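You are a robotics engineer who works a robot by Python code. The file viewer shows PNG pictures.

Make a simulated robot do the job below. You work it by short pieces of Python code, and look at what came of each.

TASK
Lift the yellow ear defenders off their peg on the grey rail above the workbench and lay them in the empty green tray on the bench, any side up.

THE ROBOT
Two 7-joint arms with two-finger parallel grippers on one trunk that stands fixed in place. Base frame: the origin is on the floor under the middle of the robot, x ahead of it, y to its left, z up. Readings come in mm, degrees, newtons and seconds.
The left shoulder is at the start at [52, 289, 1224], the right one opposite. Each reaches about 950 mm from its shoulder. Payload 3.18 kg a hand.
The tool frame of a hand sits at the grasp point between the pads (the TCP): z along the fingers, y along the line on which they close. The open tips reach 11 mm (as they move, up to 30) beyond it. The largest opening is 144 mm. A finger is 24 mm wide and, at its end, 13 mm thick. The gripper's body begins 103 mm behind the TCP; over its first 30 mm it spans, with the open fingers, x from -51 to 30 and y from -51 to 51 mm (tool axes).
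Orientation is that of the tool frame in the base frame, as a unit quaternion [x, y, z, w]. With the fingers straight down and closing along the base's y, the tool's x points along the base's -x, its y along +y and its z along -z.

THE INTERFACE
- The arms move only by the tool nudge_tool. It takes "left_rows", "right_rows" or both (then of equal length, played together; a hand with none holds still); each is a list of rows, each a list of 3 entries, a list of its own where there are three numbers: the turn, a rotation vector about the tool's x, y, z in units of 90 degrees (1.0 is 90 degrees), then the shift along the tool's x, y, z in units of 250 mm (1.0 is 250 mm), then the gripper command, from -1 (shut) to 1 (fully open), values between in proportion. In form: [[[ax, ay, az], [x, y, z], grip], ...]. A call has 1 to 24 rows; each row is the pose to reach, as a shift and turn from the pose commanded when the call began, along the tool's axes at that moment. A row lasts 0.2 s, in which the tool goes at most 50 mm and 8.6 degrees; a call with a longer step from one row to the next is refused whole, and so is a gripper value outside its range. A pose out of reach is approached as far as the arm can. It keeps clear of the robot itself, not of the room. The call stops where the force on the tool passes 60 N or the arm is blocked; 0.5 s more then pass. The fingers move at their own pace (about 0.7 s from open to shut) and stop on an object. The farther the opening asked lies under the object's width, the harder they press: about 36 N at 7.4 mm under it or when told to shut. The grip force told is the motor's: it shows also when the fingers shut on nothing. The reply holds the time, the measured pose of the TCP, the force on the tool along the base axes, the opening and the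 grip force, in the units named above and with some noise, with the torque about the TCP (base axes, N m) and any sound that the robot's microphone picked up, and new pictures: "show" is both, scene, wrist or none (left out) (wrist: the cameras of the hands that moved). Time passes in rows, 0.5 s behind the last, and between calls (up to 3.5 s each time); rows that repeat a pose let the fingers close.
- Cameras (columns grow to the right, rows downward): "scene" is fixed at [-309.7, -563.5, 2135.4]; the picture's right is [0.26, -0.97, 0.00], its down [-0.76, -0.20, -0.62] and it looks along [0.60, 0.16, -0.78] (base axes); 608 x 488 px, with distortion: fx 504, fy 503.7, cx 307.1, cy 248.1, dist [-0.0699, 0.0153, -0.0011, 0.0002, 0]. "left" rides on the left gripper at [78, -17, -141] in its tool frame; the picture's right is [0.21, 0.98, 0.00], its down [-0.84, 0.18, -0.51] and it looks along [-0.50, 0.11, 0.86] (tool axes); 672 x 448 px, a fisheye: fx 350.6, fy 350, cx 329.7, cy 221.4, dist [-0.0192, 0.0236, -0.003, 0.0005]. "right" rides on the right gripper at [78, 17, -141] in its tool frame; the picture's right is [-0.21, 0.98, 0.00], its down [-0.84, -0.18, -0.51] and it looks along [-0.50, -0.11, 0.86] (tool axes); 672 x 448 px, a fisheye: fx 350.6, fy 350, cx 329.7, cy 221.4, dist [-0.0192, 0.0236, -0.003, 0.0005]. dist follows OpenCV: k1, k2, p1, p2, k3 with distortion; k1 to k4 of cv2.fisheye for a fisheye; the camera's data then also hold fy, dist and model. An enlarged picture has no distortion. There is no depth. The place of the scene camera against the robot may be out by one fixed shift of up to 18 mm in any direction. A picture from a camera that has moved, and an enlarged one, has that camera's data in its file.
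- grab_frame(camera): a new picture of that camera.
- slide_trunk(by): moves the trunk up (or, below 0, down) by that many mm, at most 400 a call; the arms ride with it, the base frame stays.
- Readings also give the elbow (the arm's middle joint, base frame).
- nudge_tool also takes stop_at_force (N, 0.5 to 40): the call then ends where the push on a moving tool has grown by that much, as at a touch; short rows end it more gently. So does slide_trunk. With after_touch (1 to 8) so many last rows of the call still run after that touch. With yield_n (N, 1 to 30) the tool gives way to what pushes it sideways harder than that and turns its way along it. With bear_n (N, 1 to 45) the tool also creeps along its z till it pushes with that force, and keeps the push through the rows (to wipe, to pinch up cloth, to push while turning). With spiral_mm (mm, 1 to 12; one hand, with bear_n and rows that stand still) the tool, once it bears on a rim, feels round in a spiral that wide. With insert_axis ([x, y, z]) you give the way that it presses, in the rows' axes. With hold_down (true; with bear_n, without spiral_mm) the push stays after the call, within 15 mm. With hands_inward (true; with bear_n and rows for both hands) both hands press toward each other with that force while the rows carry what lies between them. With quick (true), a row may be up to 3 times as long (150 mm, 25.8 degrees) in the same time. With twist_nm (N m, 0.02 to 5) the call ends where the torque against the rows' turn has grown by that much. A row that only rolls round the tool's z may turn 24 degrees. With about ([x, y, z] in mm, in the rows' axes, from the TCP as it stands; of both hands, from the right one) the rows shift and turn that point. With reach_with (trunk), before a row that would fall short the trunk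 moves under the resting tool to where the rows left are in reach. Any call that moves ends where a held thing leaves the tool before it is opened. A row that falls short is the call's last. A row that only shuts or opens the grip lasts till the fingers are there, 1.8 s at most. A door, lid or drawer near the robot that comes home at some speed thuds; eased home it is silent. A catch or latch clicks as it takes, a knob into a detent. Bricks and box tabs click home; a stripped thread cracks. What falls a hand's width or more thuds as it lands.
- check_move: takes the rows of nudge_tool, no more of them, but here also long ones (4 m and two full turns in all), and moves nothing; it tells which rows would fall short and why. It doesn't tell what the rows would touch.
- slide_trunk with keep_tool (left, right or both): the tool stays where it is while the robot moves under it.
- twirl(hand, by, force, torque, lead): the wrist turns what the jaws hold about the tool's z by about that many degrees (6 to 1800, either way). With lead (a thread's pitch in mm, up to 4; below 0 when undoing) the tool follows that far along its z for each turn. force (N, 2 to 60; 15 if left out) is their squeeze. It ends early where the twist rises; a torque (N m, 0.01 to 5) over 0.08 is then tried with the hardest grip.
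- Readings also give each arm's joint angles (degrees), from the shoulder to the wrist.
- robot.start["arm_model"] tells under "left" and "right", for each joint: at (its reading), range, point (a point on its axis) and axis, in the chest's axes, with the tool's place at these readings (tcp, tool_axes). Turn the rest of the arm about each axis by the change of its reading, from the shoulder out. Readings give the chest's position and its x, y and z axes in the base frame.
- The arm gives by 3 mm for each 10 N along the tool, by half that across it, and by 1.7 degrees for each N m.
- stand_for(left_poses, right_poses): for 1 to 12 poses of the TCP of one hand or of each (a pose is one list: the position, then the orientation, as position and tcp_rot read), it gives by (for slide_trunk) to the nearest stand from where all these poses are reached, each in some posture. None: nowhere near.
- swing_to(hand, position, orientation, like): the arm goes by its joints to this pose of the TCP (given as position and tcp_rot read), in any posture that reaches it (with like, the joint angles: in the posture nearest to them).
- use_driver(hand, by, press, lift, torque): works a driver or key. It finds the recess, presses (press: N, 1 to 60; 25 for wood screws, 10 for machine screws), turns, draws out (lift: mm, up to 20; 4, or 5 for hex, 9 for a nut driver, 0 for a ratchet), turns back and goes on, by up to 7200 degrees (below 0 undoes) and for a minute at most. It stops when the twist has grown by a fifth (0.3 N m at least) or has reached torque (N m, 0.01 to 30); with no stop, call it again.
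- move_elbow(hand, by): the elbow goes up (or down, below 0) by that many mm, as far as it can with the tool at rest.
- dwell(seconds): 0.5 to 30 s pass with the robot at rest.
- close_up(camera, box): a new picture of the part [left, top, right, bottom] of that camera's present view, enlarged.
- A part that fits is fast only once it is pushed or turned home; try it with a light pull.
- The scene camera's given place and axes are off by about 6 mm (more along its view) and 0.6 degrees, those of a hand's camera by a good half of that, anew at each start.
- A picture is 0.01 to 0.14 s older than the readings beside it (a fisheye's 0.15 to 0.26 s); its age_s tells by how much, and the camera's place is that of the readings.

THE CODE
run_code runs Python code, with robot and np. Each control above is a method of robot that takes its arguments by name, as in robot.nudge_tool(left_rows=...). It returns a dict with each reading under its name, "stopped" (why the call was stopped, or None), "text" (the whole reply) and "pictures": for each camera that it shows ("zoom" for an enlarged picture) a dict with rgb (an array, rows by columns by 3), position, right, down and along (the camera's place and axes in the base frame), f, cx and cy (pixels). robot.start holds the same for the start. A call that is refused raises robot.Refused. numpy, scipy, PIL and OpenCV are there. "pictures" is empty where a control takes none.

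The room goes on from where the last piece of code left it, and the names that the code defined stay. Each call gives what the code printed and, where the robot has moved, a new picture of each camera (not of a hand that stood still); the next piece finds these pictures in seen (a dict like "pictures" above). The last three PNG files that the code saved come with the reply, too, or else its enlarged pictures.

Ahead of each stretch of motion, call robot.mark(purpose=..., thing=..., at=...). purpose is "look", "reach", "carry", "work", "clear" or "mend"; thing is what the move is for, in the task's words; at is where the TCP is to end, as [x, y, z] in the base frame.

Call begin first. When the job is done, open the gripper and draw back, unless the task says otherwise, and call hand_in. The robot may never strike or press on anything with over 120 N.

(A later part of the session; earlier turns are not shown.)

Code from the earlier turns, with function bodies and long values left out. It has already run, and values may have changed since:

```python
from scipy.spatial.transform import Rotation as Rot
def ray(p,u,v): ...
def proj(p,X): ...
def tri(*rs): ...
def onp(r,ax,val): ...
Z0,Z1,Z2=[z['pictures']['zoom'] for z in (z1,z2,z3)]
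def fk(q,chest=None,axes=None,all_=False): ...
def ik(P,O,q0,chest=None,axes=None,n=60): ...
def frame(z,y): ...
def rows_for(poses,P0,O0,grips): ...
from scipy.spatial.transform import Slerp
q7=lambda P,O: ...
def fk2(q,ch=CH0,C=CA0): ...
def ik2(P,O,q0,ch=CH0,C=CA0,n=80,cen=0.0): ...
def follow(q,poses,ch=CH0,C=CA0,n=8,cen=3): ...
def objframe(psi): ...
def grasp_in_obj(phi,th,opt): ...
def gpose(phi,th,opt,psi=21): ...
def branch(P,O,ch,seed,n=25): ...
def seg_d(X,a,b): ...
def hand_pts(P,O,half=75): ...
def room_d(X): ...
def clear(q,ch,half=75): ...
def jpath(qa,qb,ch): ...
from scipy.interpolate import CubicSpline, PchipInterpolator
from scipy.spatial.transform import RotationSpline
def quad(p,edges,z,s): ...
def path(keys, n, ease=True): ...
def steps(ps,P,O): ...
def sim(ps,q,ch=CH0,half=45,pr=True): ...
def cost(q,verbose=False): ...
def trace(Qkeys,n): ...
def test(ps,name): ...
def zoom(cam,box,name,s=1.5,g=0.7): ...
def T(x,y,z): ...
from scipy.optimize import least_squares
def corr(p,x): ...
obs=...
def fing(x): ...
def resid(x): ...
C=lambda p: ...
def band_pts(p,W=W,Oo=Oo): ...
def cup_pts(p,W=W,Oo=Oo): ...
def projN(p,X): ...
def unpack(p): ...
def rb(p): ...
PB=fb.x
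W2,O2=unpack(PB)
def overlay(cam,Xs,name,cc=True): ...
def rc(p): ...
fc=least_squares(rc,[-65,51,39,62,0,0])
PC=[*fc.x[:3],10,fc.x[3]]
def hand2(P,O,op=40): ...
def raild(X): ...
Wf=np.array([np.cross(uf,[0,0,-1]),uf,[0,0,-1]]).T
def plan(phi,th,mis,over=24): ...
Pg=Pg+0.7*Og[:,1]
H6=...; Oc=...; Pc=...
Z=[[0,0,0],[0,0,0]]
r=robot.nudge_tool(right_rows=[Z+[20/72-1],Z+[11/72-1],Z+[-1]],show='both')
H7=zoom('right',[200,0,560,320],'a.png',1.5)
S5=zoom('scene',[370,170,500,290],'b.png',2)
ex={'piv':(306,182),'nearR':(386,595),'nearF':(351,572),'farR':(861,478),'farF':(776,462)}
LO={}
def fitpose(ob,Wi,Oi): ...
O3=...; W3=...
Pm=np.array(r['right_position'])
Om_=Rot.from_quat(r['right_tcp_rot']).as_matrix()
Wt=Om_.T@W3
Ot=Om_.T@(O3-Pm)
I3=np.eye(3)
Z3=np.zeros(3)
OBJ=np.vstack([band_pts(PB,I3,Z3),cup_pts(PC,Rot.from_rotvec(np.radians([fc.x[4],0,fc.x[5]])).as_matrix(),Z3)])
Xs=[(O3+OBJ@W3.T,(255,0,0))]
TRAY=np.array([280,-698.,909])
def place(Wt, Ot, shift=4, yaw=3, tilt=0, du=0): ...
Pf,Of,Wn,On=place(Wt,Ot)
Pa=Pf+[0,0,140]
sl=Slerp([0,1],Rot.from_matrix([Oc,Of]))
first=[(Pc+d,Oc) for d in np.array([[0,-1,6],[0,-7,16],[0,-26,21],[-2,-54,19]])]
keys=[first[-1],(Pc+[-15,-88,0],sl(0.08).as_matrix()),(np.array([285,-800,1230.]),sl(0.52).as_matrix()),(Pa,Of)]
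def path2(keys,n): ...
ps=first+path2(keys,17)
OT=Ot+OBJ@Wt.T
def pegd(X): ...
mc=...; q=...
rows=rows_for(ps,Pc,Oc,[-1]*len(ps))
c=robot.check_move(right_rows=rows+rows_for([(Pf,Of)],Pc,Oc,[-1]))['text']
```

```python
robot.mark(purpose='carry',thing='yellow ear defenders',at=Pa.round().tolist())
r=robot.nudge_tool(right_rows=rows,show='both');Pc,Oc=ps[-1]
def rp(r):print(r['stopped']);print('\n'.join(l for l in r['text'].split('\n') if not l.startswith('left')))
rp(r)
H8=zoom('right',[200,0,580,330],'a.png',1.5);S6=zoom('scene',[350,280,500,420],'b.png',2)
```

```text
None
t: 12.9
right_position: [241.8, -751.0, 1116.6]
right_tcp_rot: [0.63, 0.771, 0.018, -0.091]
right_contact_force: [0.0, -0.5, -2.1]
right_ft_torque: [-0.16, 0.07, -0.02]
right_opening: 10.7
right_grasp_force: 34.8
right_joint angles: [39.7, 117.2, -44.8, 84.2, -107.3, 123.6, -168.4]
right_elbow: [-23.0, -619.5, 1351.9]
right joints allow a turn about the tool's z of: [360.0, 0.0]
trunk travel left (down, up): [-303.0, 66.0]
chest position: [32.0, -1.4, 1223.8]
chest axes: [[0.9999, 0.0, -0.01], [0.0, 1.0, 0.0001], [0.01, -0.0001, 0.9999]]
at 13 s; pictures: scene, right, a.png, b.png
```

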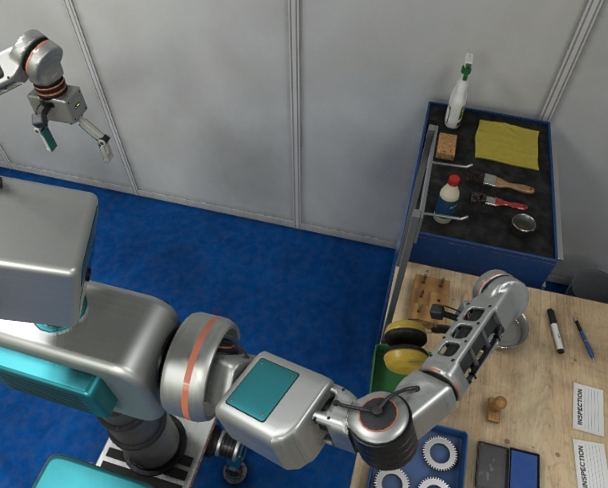

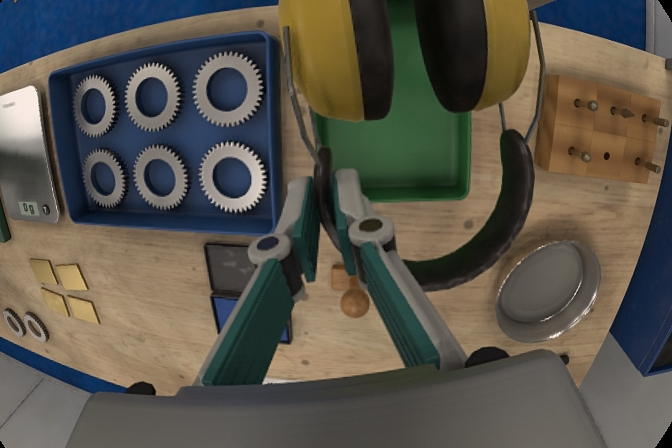

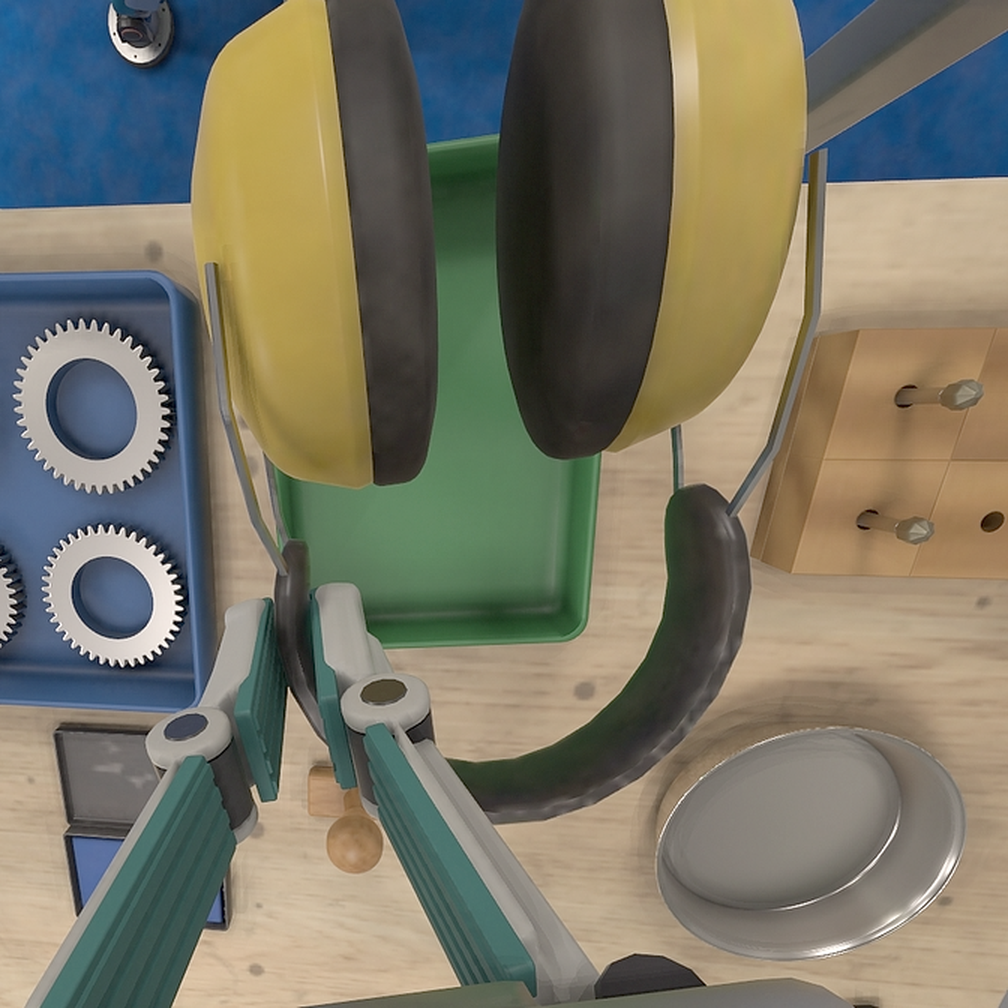

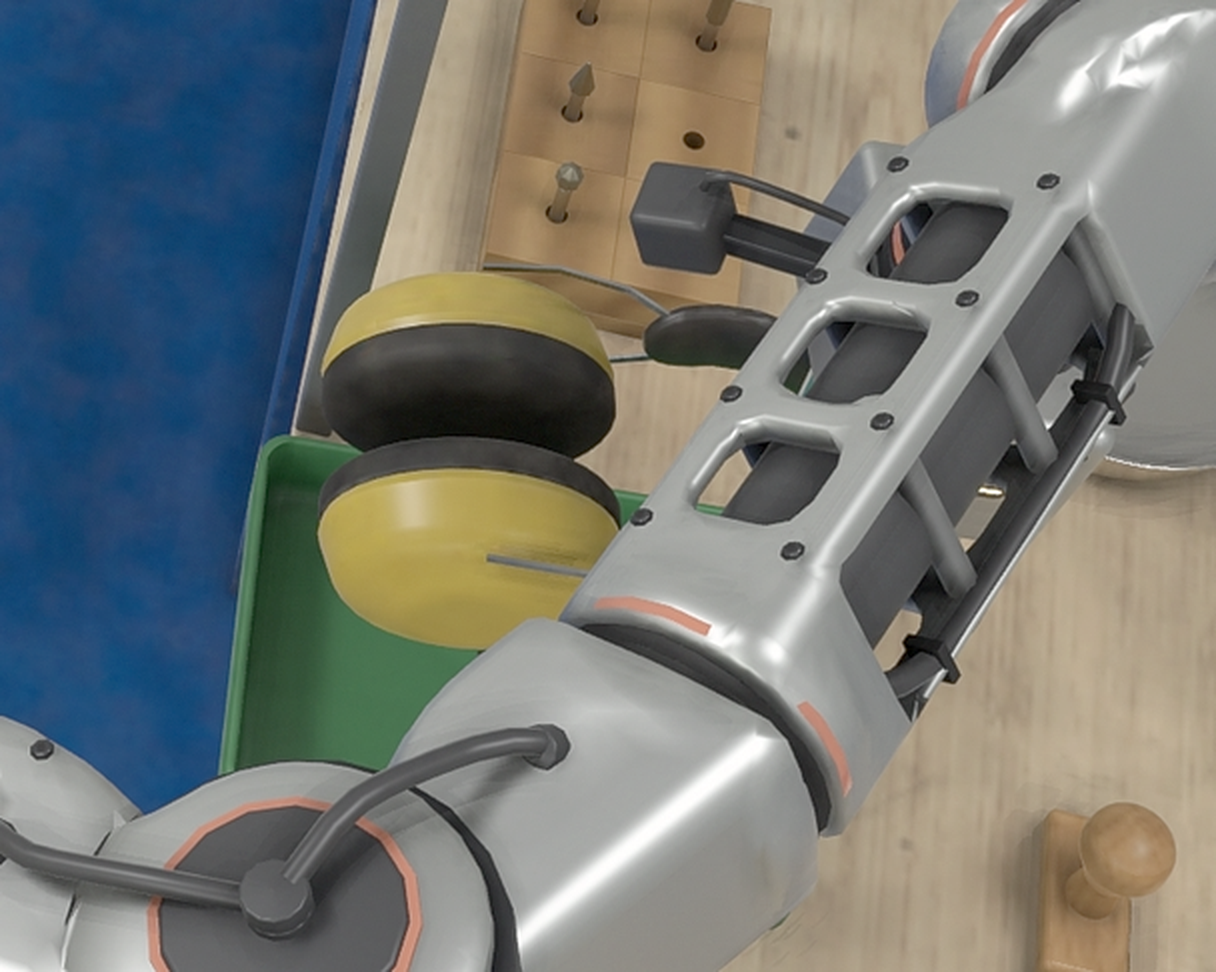

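```python
Pm=np.array(r['right_position']);Om_=Rot.from_quat(r['right_tcp_rot']).as_matrix()
LO['pivFar']=None
W4,O4=fitpose([('piv',H8,211,264),('piv',S6,488,558),('nearR',H8,282,573),('farR',H8,734,513),('farR',S6,667,314),('farF',H8,678,488),('farF',S6,646,357)],Om_@Wt,Pm+Om_@Ot)
print((Om_.T@W4).round(3),(Om_.T@(O4-Pm)).round(1),Ot.round(1),np.degrees(Rot.from_matrix(W4@(Om_@Wt).T).as_rotvec()).round(1))
print('far pivot',W4.T@(tri(ray(C(H8),818,151),ray(C(S6),484,268))[0]-O4))
def rim(z=944,hw=71,hl=101):
    t=np.linspace(-1,1,60);L=np.vstack([np.c_[t*hw,0*t+s*hl,0*t] for s in(-1,1)]+[np.c_[0*t+s*hw,t*hl,0*t] for s in(-1,1)])
    X=TRAY+L@Wf.T;X[:,2]=z;return X
Xs=[(O4+OBJ@W4.T,(255,0,0)),(rim(),(255,255,255))];overlay(H8,Xs,'a.png');overlay(S6,Xs,'b.png')
for nm,uv in [('end far',(470,638)),('end far',(400,641)),('side +x',(586,560)),('side +x',(592,480)),('end near',(460,148)),('side -x',(277,490))]:
    print(nm,(Wf.T@(onp(ray(C(H8),*uv),2,944)-TRAY)).round(1))
print('knot',tri(ray(C(H8),585,691),ray(C(Z1),414,212)),tri(ray(C(H8),153,251),ray(C(Z1),127,400)))
```

```text
res 1.0
[[-0.056 -0.969 -0.24 ]
 [ 0.997 -0.068  0.043]
 [-0.058 -0.237  0.97 ]] [16.4 51.5 22.7] [17.3 51.6 22. ] [-4.9  1.6  0.7]
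far pivot [ 58.80858388 -64.82200706 -23.48218382]
end far [ 16.1 100.3 -35. ]
end far [-18.6 100.4 -35. ]
side +x [ 69.  64. -35.]
side +x [ 69.   27.7 -35. ]
end near [  10.2 -101.4  -35. ]
side -x [-74.6  22.3 -35. ]
knot (array([ 373.9, -835.2,  913.5]), [0.5, 0.5]) (array([ 143.7, -620.6,  908.3]), [0.2, 0.2])
at 13 s; pictures: a.png, b.png
```

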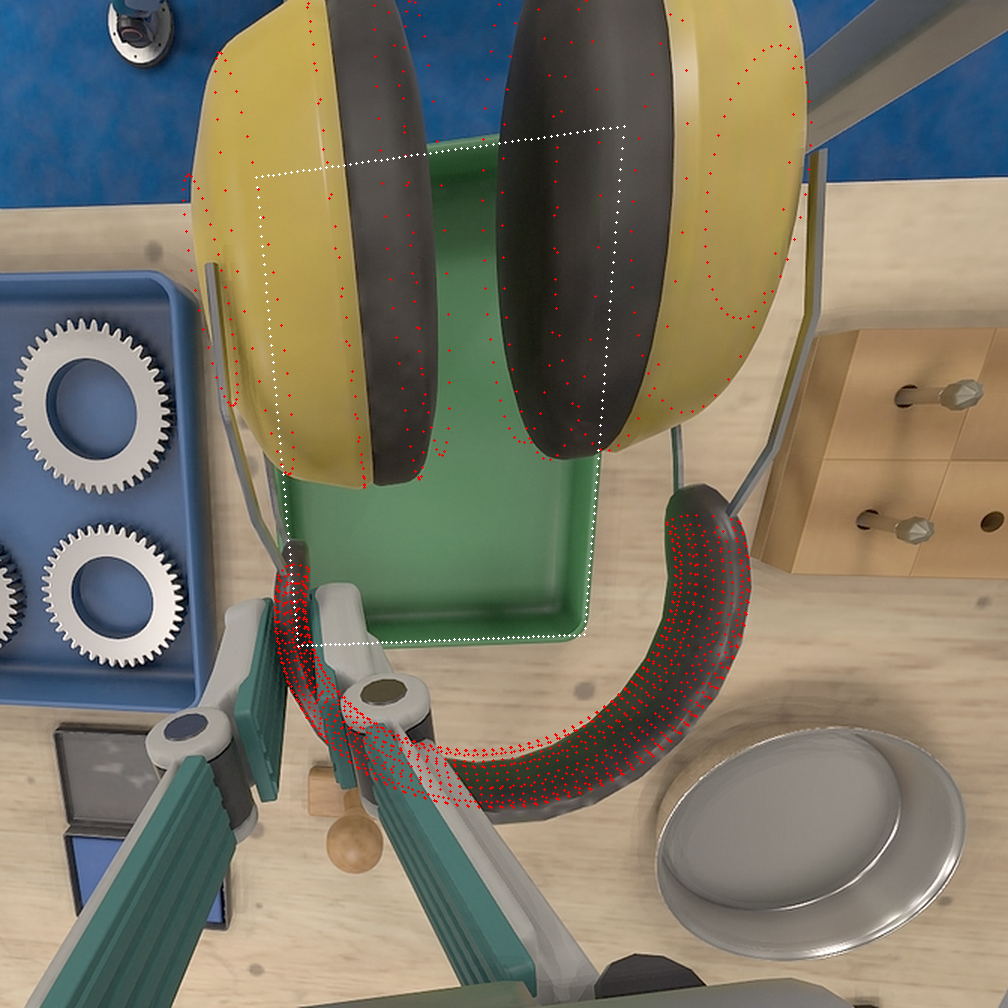

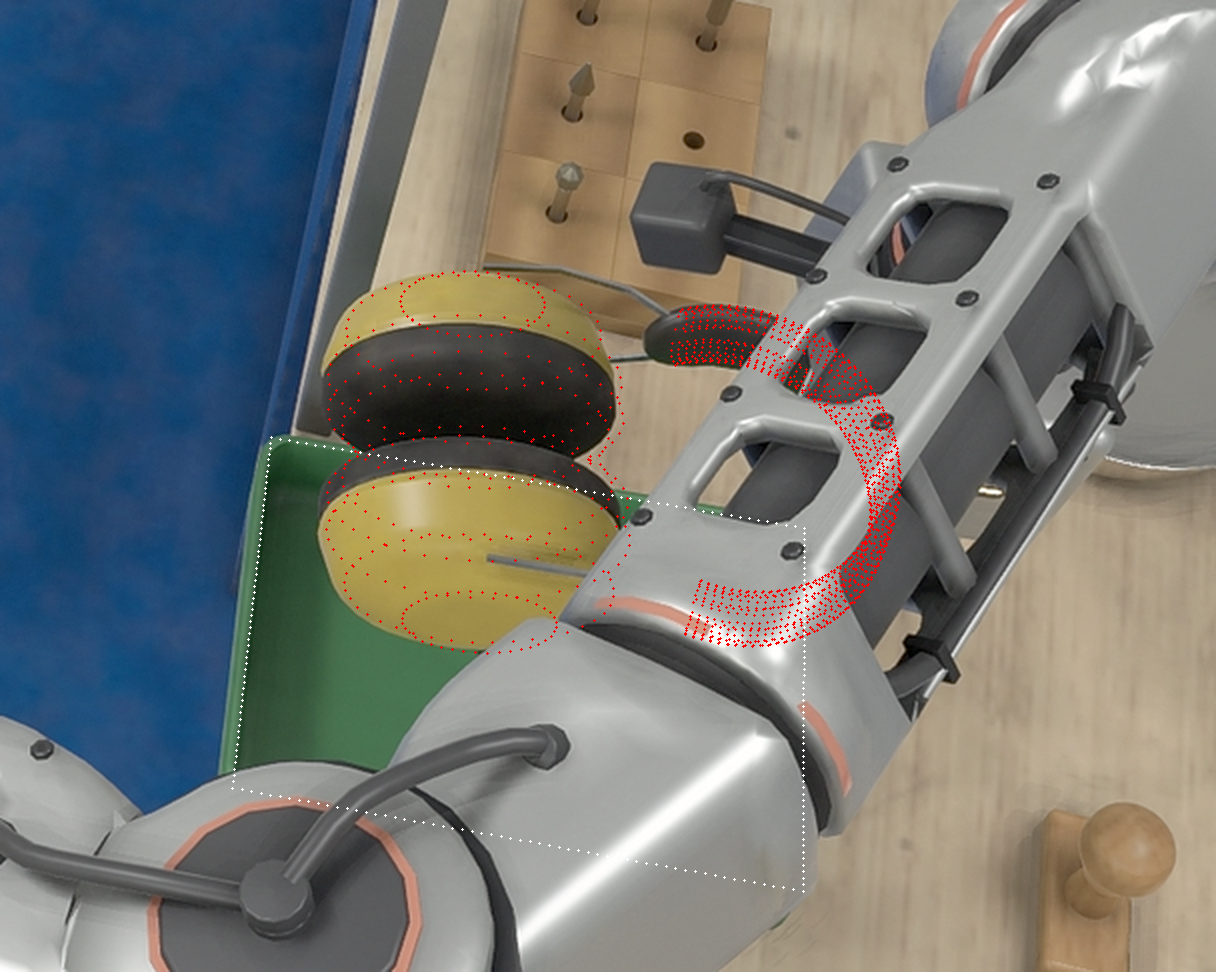

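```python
Wt=Om_.T@W4;Ot=Om_.T@(O4-Pm)
PB2=PB.copy();PB2[1]+=3.5
OBJ=np.vstack([band_pts(PB2,I3,Z3),cup_pts(PC,Rot.from_rotvec(np.radians([fc.x[4],0,fc.x[5]])).as_matrix(),Z3)])
TRAY=np.array([278.5,-698.,910])
Pf,Of,Wn,On=place(Wt,Ot,shift=4,yaw=3,tilt=0)
l=(On+OBJ@Wn.T-TRAY)@Wf;print(Pf,l.min(0).round(1),l.max(0).round(1))
for op in (11,20):
    tips=np.array([[x,-(op/2+13),z] for x in(-12,12) for z in (27,0)]);print(op,((Pf+tips@Of.T-TRAY)@Wf).round(1).tolist())
print('turn',np.degrees(Rot.from_matrix(Of@Oc.T).as_rotvec()).round(1))
Pb=Pf+[0,0,18]
ps=path([(Pc,Oc),(Pf+[0,0,65],Of),(Pb,Of)],7)
rows=rows_for(ps,Pc,Oc,[-1]*len(ps))
c=robot.check_move(right_rows=rows+rows_for([(Pf-[0,0,8],Of)],Pc,Oc,[-1]))['text'];print(c,steps(ps,Pc,Oc))
if c.startswith('every'):
    robot.mark(purpose='carry',thing='yellow ear defenders',at=Pf.round().tolist())
    r=robot.nudge_tool(right_rows=rows,show='both');Pc,Oc=ps[-1];rp(r)
    H9=zoom('right',[200,0,600,330],'a.png',1.5);S7=zoom('scene',[355,315,480,430],'b.png',2)
```

```text
[ 238.93735166 -750.07740172  973.50795198] [-62.7 -95.6 -83. ] [62.2 95.6  0. ]
11 [[-62.7, 56.2, -35.2], [-60.8, 62.5, -61.4], [-65.2, 33.0, -41.0], [-63.3, 39.3, -67.2]]
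20 [[-67.1, 56.7, -35.4], [-65.2, 63.0, -61.6], [-69.7, 33.6, -41.2], [-67.8, 39.8, -67.4]]
turn [ 4.9 -1.6 -0.7]
every row is in reach (np.float64(22.2), np.float64(1.7))
None
t: 14.9
right_position: [239.1, -749.0, 990.5]
right_tcp_rot: [0.629, 0.768, 0.059, -0.108]
right_contact_force: [0.4, -1.1, -1.9]
right_ft_torque: [-0.22, 0.11, 0.01]
right_opening: 10.7
right_grasp_force: 35.1
right_joint angles: [50.9, 111.6, -67.0, 84.9, -98.7, 105.9, -161.6]
right_elbow: [-19.5, -638.7, 1301.3]
right joints allow a turn about the tool's z of: [340.0, -10.0]
trunk travel left (down, up): [-303.0, 66.0]
chest position: [32.1, -1.5, 1224.1]
chest axes: [[1.0, 0.0, -0.01], [0.0, 1.0, 0.0002], [0.01, -0.0002, 1.0]]
at 15 s; pictures: scene, right, a.png, b.png
```

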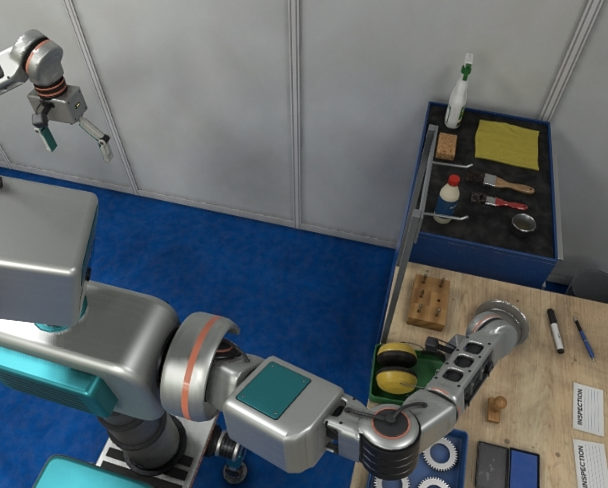

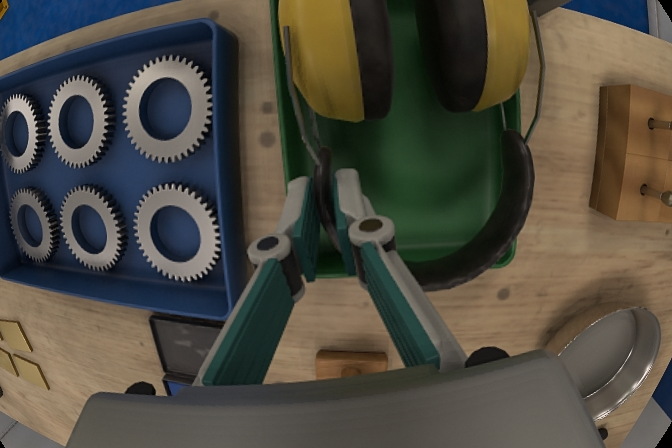

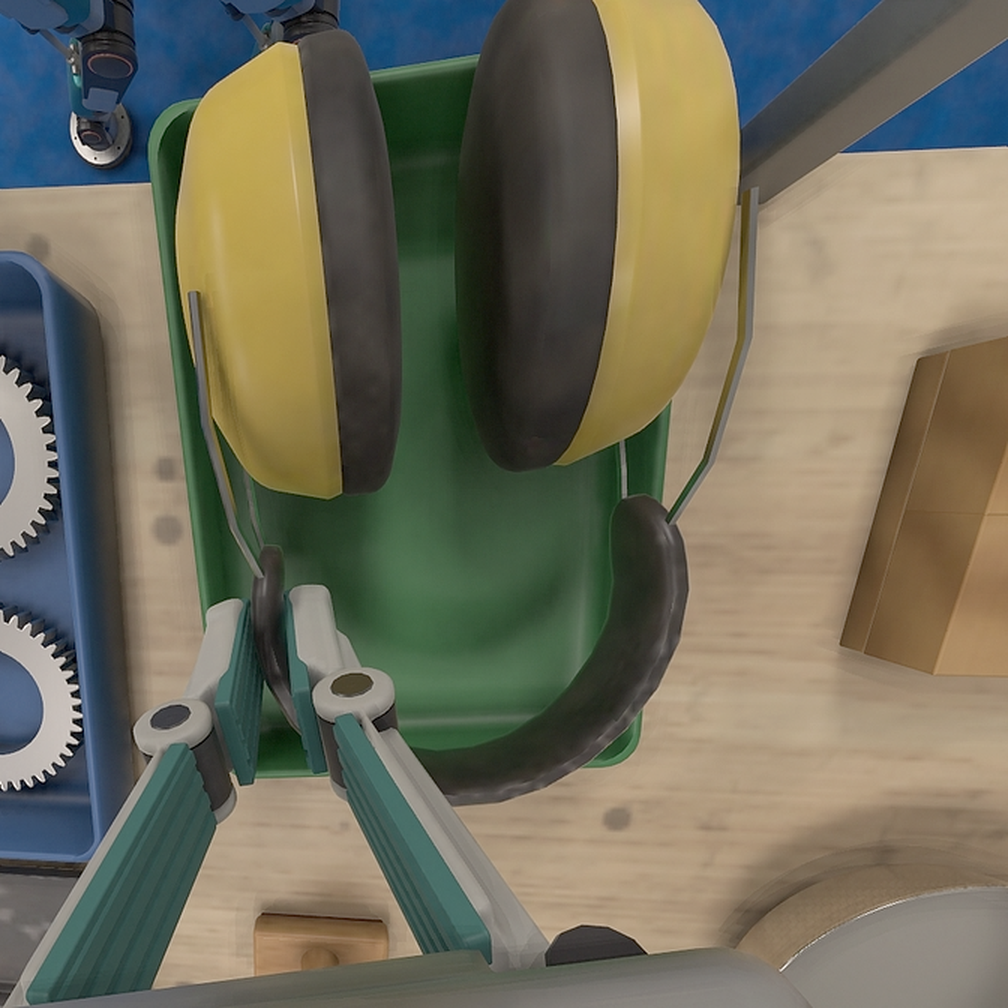

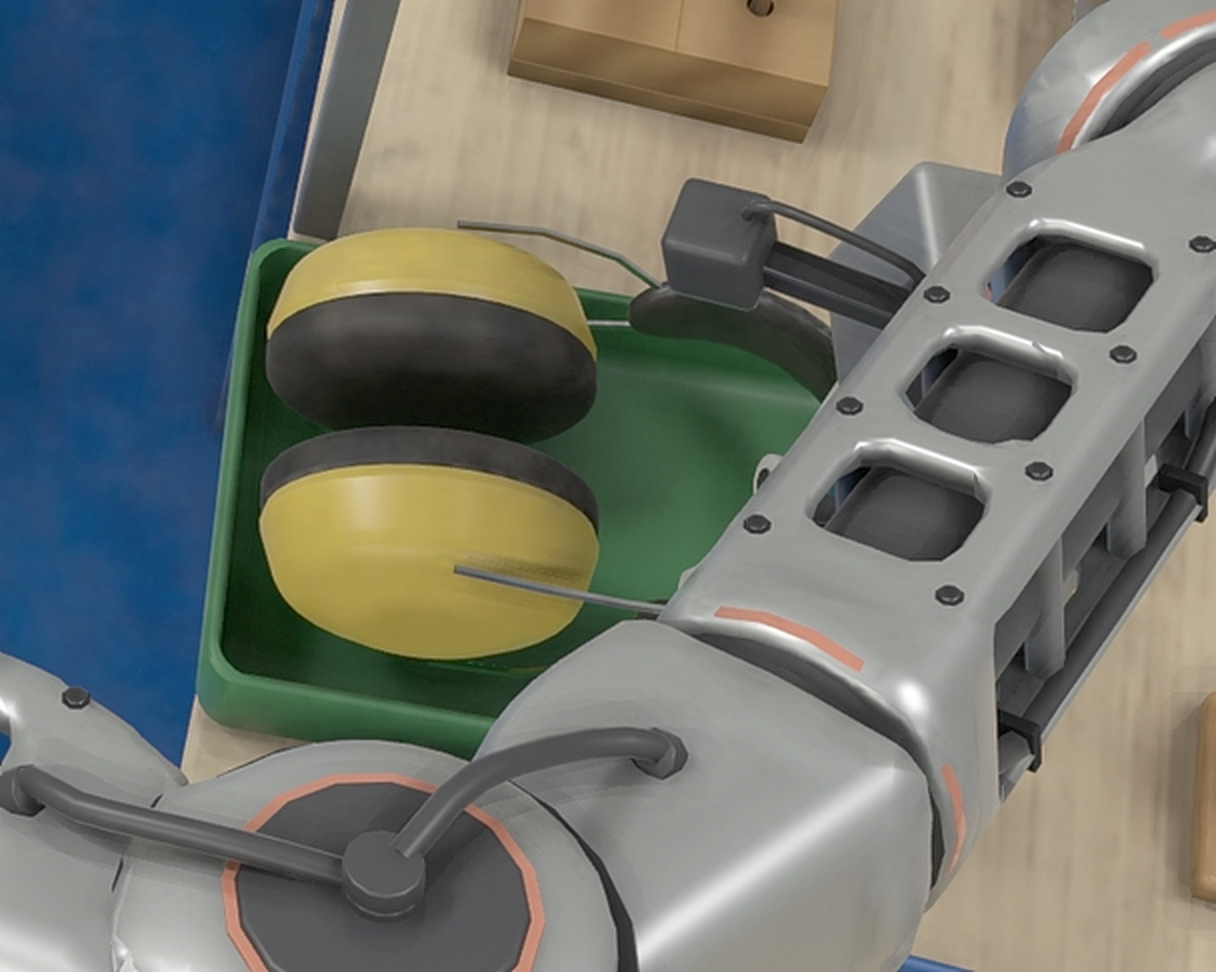

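```python
for nm,uv in [('end near',(420,75)),('side -x',(182,340)),('side -x',(210,580)),('side +x',(658,460)),('end far',(580,762)),('end far',(280,768))]:
    print(nm,(Wf.T@(onp(ray(C(H9),*uv),2,944)-TRAY)).round(1))
ps=[(Pb+np.array([0,1,-d])*[1,min(1,d/10),1],Of) for d in (5,10,14,18,21,24,27)]
robot.mark(purpose='carry',thing='yellow ear defenders',at=Pf.round().tolist())
r=robot.nudge_tool(right_rows=rows_for(ps,Pc,Oc,[-1]*len(ps)),stop_at_force=2.0,show='both');rp(r)
H10=zoom('right',[200,0,600,330],'a.png',1.5);S8=zoom('scene',[355,315,480,430],'b.png',2)
```

```text
end near [  4.2 -98.9 -34. ]
side -x [-68.2 -42.9 -34. ]
side -x [-68.1  30.5 -34. ]
side +x [ 73.1   4.1 -34. ]
end far [ 56.2 103.3 -34. ]
end far [-50.  101.5 -34. ]
stopped in row 6 (right hand): the force on the tool changed by as much as was asked; the commanded pose now lies on the row's line, as far along as the tool got
t: 16.7
right_position: [239.0, -748.2, 972.4]
right_tcp_rot: [0.629, 0.768, 0.059, -0.108]
right_contact_force: [-0.3, 0.2, -1.7]
right_ft_torque: [-0.16, 0.1, -0.02]
right_opening: 10.7
right_grasp_force: 35.1
right_joint angles: [53.5, 110.4, -71.0, 85.1, -98.8, 103.4, -160.3]
right_elbow: [-19.7, -642.3, 1297.2]
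right joints allow a turn about the tool's z of: [330.0, -10.0]
trunk travel left (down, up): [-305.0, 64.0]
chest position: [32.1, -0.7, 1225.7]
chest axes: [[1.0, 0.0, -0.0091], [0.0, 1.0, 0.0001], [0.0091, -0.0001, 1.0]]
stopped in row 6 (right hand): the force on the tool changed by as much as was asked; the commanded pose now lies on the row's line, as far along as the tool got
at 17 s; pictures: scene, right, a.png, b.png
```

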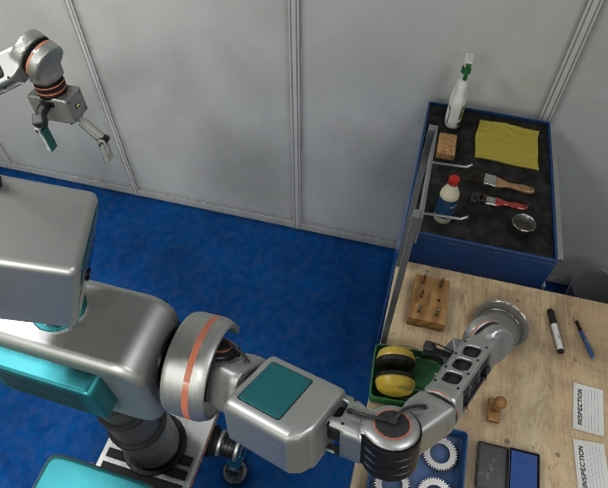

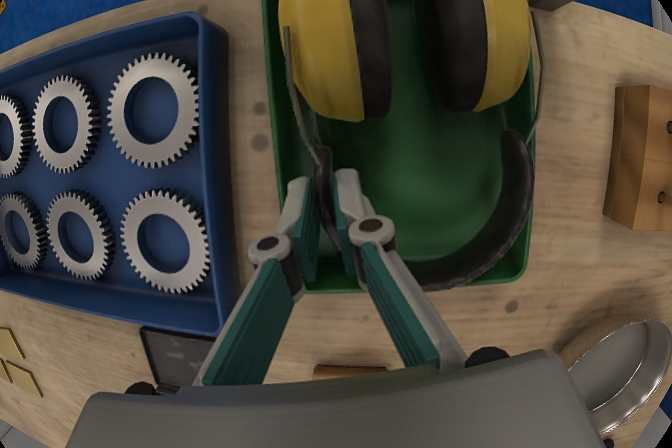

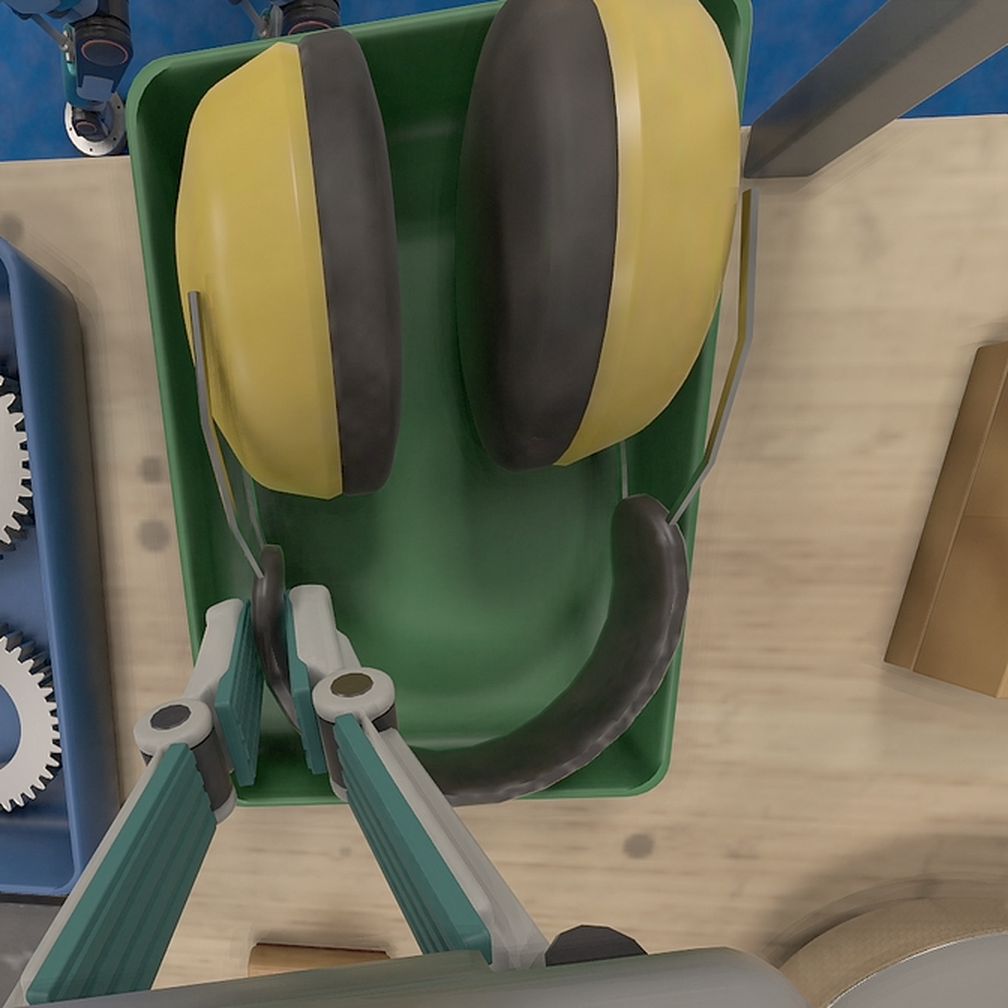

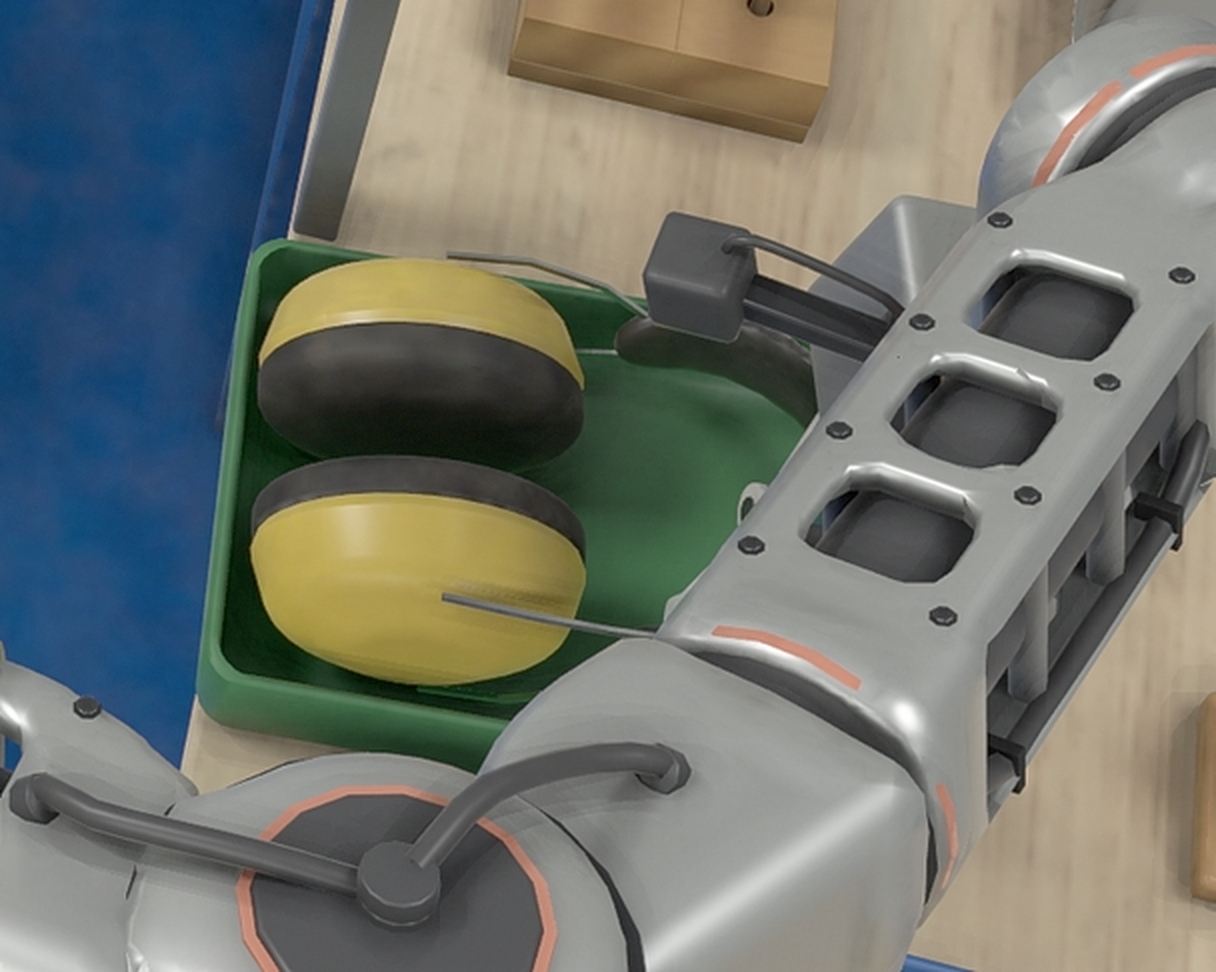

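```python
Pc=np.array(r['right_position']);Oc=Of
dz=[-1.5,-1.5,-1.5,2,10,30,65,105,135,148];ops=[0,17,17,21,32,50,70,90,100,100]
ps=[(Pc+[0,0,d],Oc) for d in dz]
rows=rows_for(ps,Pc,Oc,[o/72-1 for o in ops])
c=robot.check_move(right_rows=rows)['text'];print(c)
if c.startswith('every'):
    robot.mark(purpose='clear',thing='yellow ear defenders',at=ps[-1][0].round().tolist())
    r=robot.nudge_tool(right_rows=rows,show='both');Pc,Oc=ps[-1];rp(r)
    H11=zoom('right',[260,0,520,240],'a.png',1.5);S9=zoom('scene',[355,315,480,430],'b.png',2)
```

```text
every row is in reach
None
t: 19.5
right_position: [239.9, -748.0, 1120.9]
right_tcp_rot: [0.629, 0.768, 0.057, -0.105]
right_contact_force: [0.1, 0.3, -0.3]
right_ft_torque: [0.0, 0.01, 0.01]
right_opening: 99.6
right_grasp_force: 0.0
right_joint angles: [40.0, 116.8, -45.7, 81.0, -104.4, 125.5, -172.0]
right_elbow: [-22.8, -621.3, 1350.6]
right joints allow a turn about the tool's z of: [360.0, 0.0]
trunk travel left (down, up): [-305.0, 64.0]
chest position: [31.9, -0.5, 1226.1]
chest axes: [[1.0, 0.0, -0.0088], [0.0, 1.0, -0.0001], [0.0088, 0.0001, 1.0]]
at 19 s; pictures: scene, right, a.png, b.png
```

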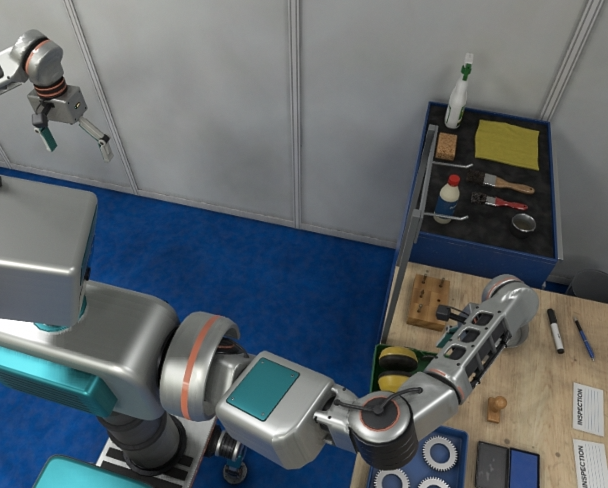

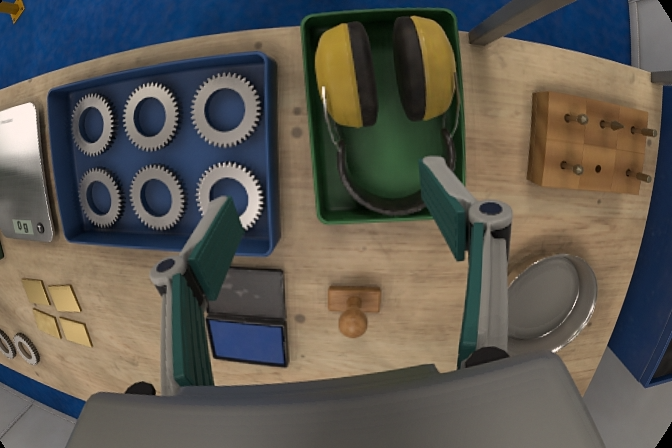

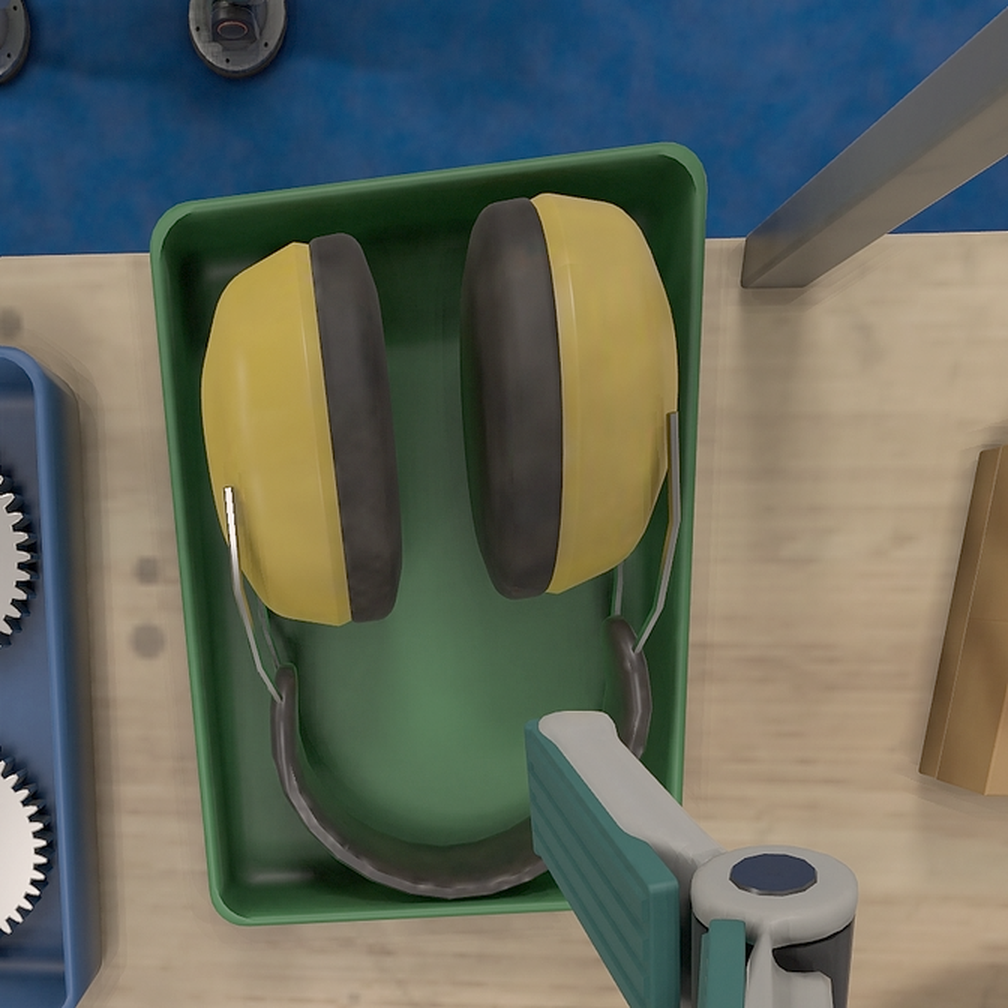

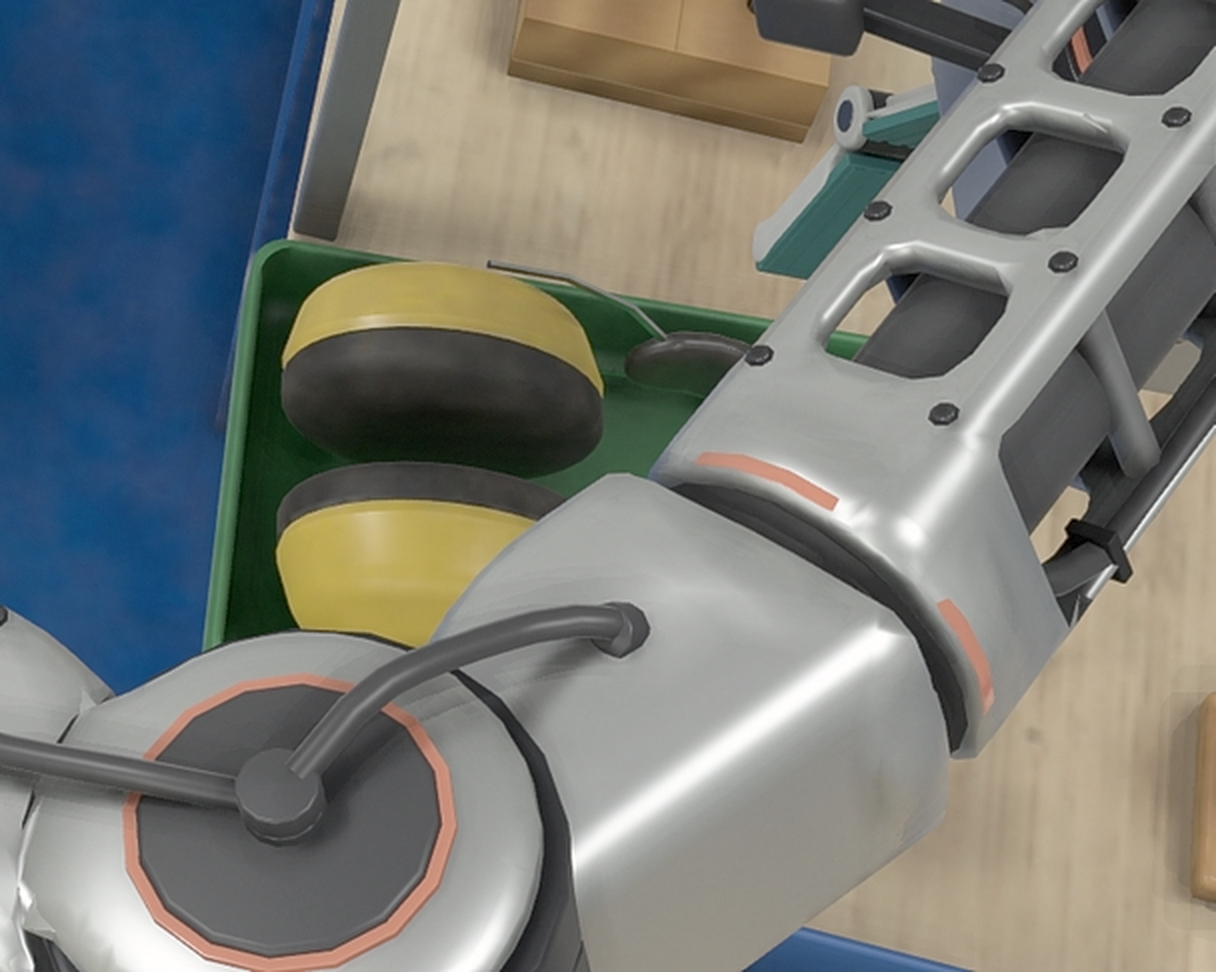

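Request:
hand_in()

```text
Handed in.
```

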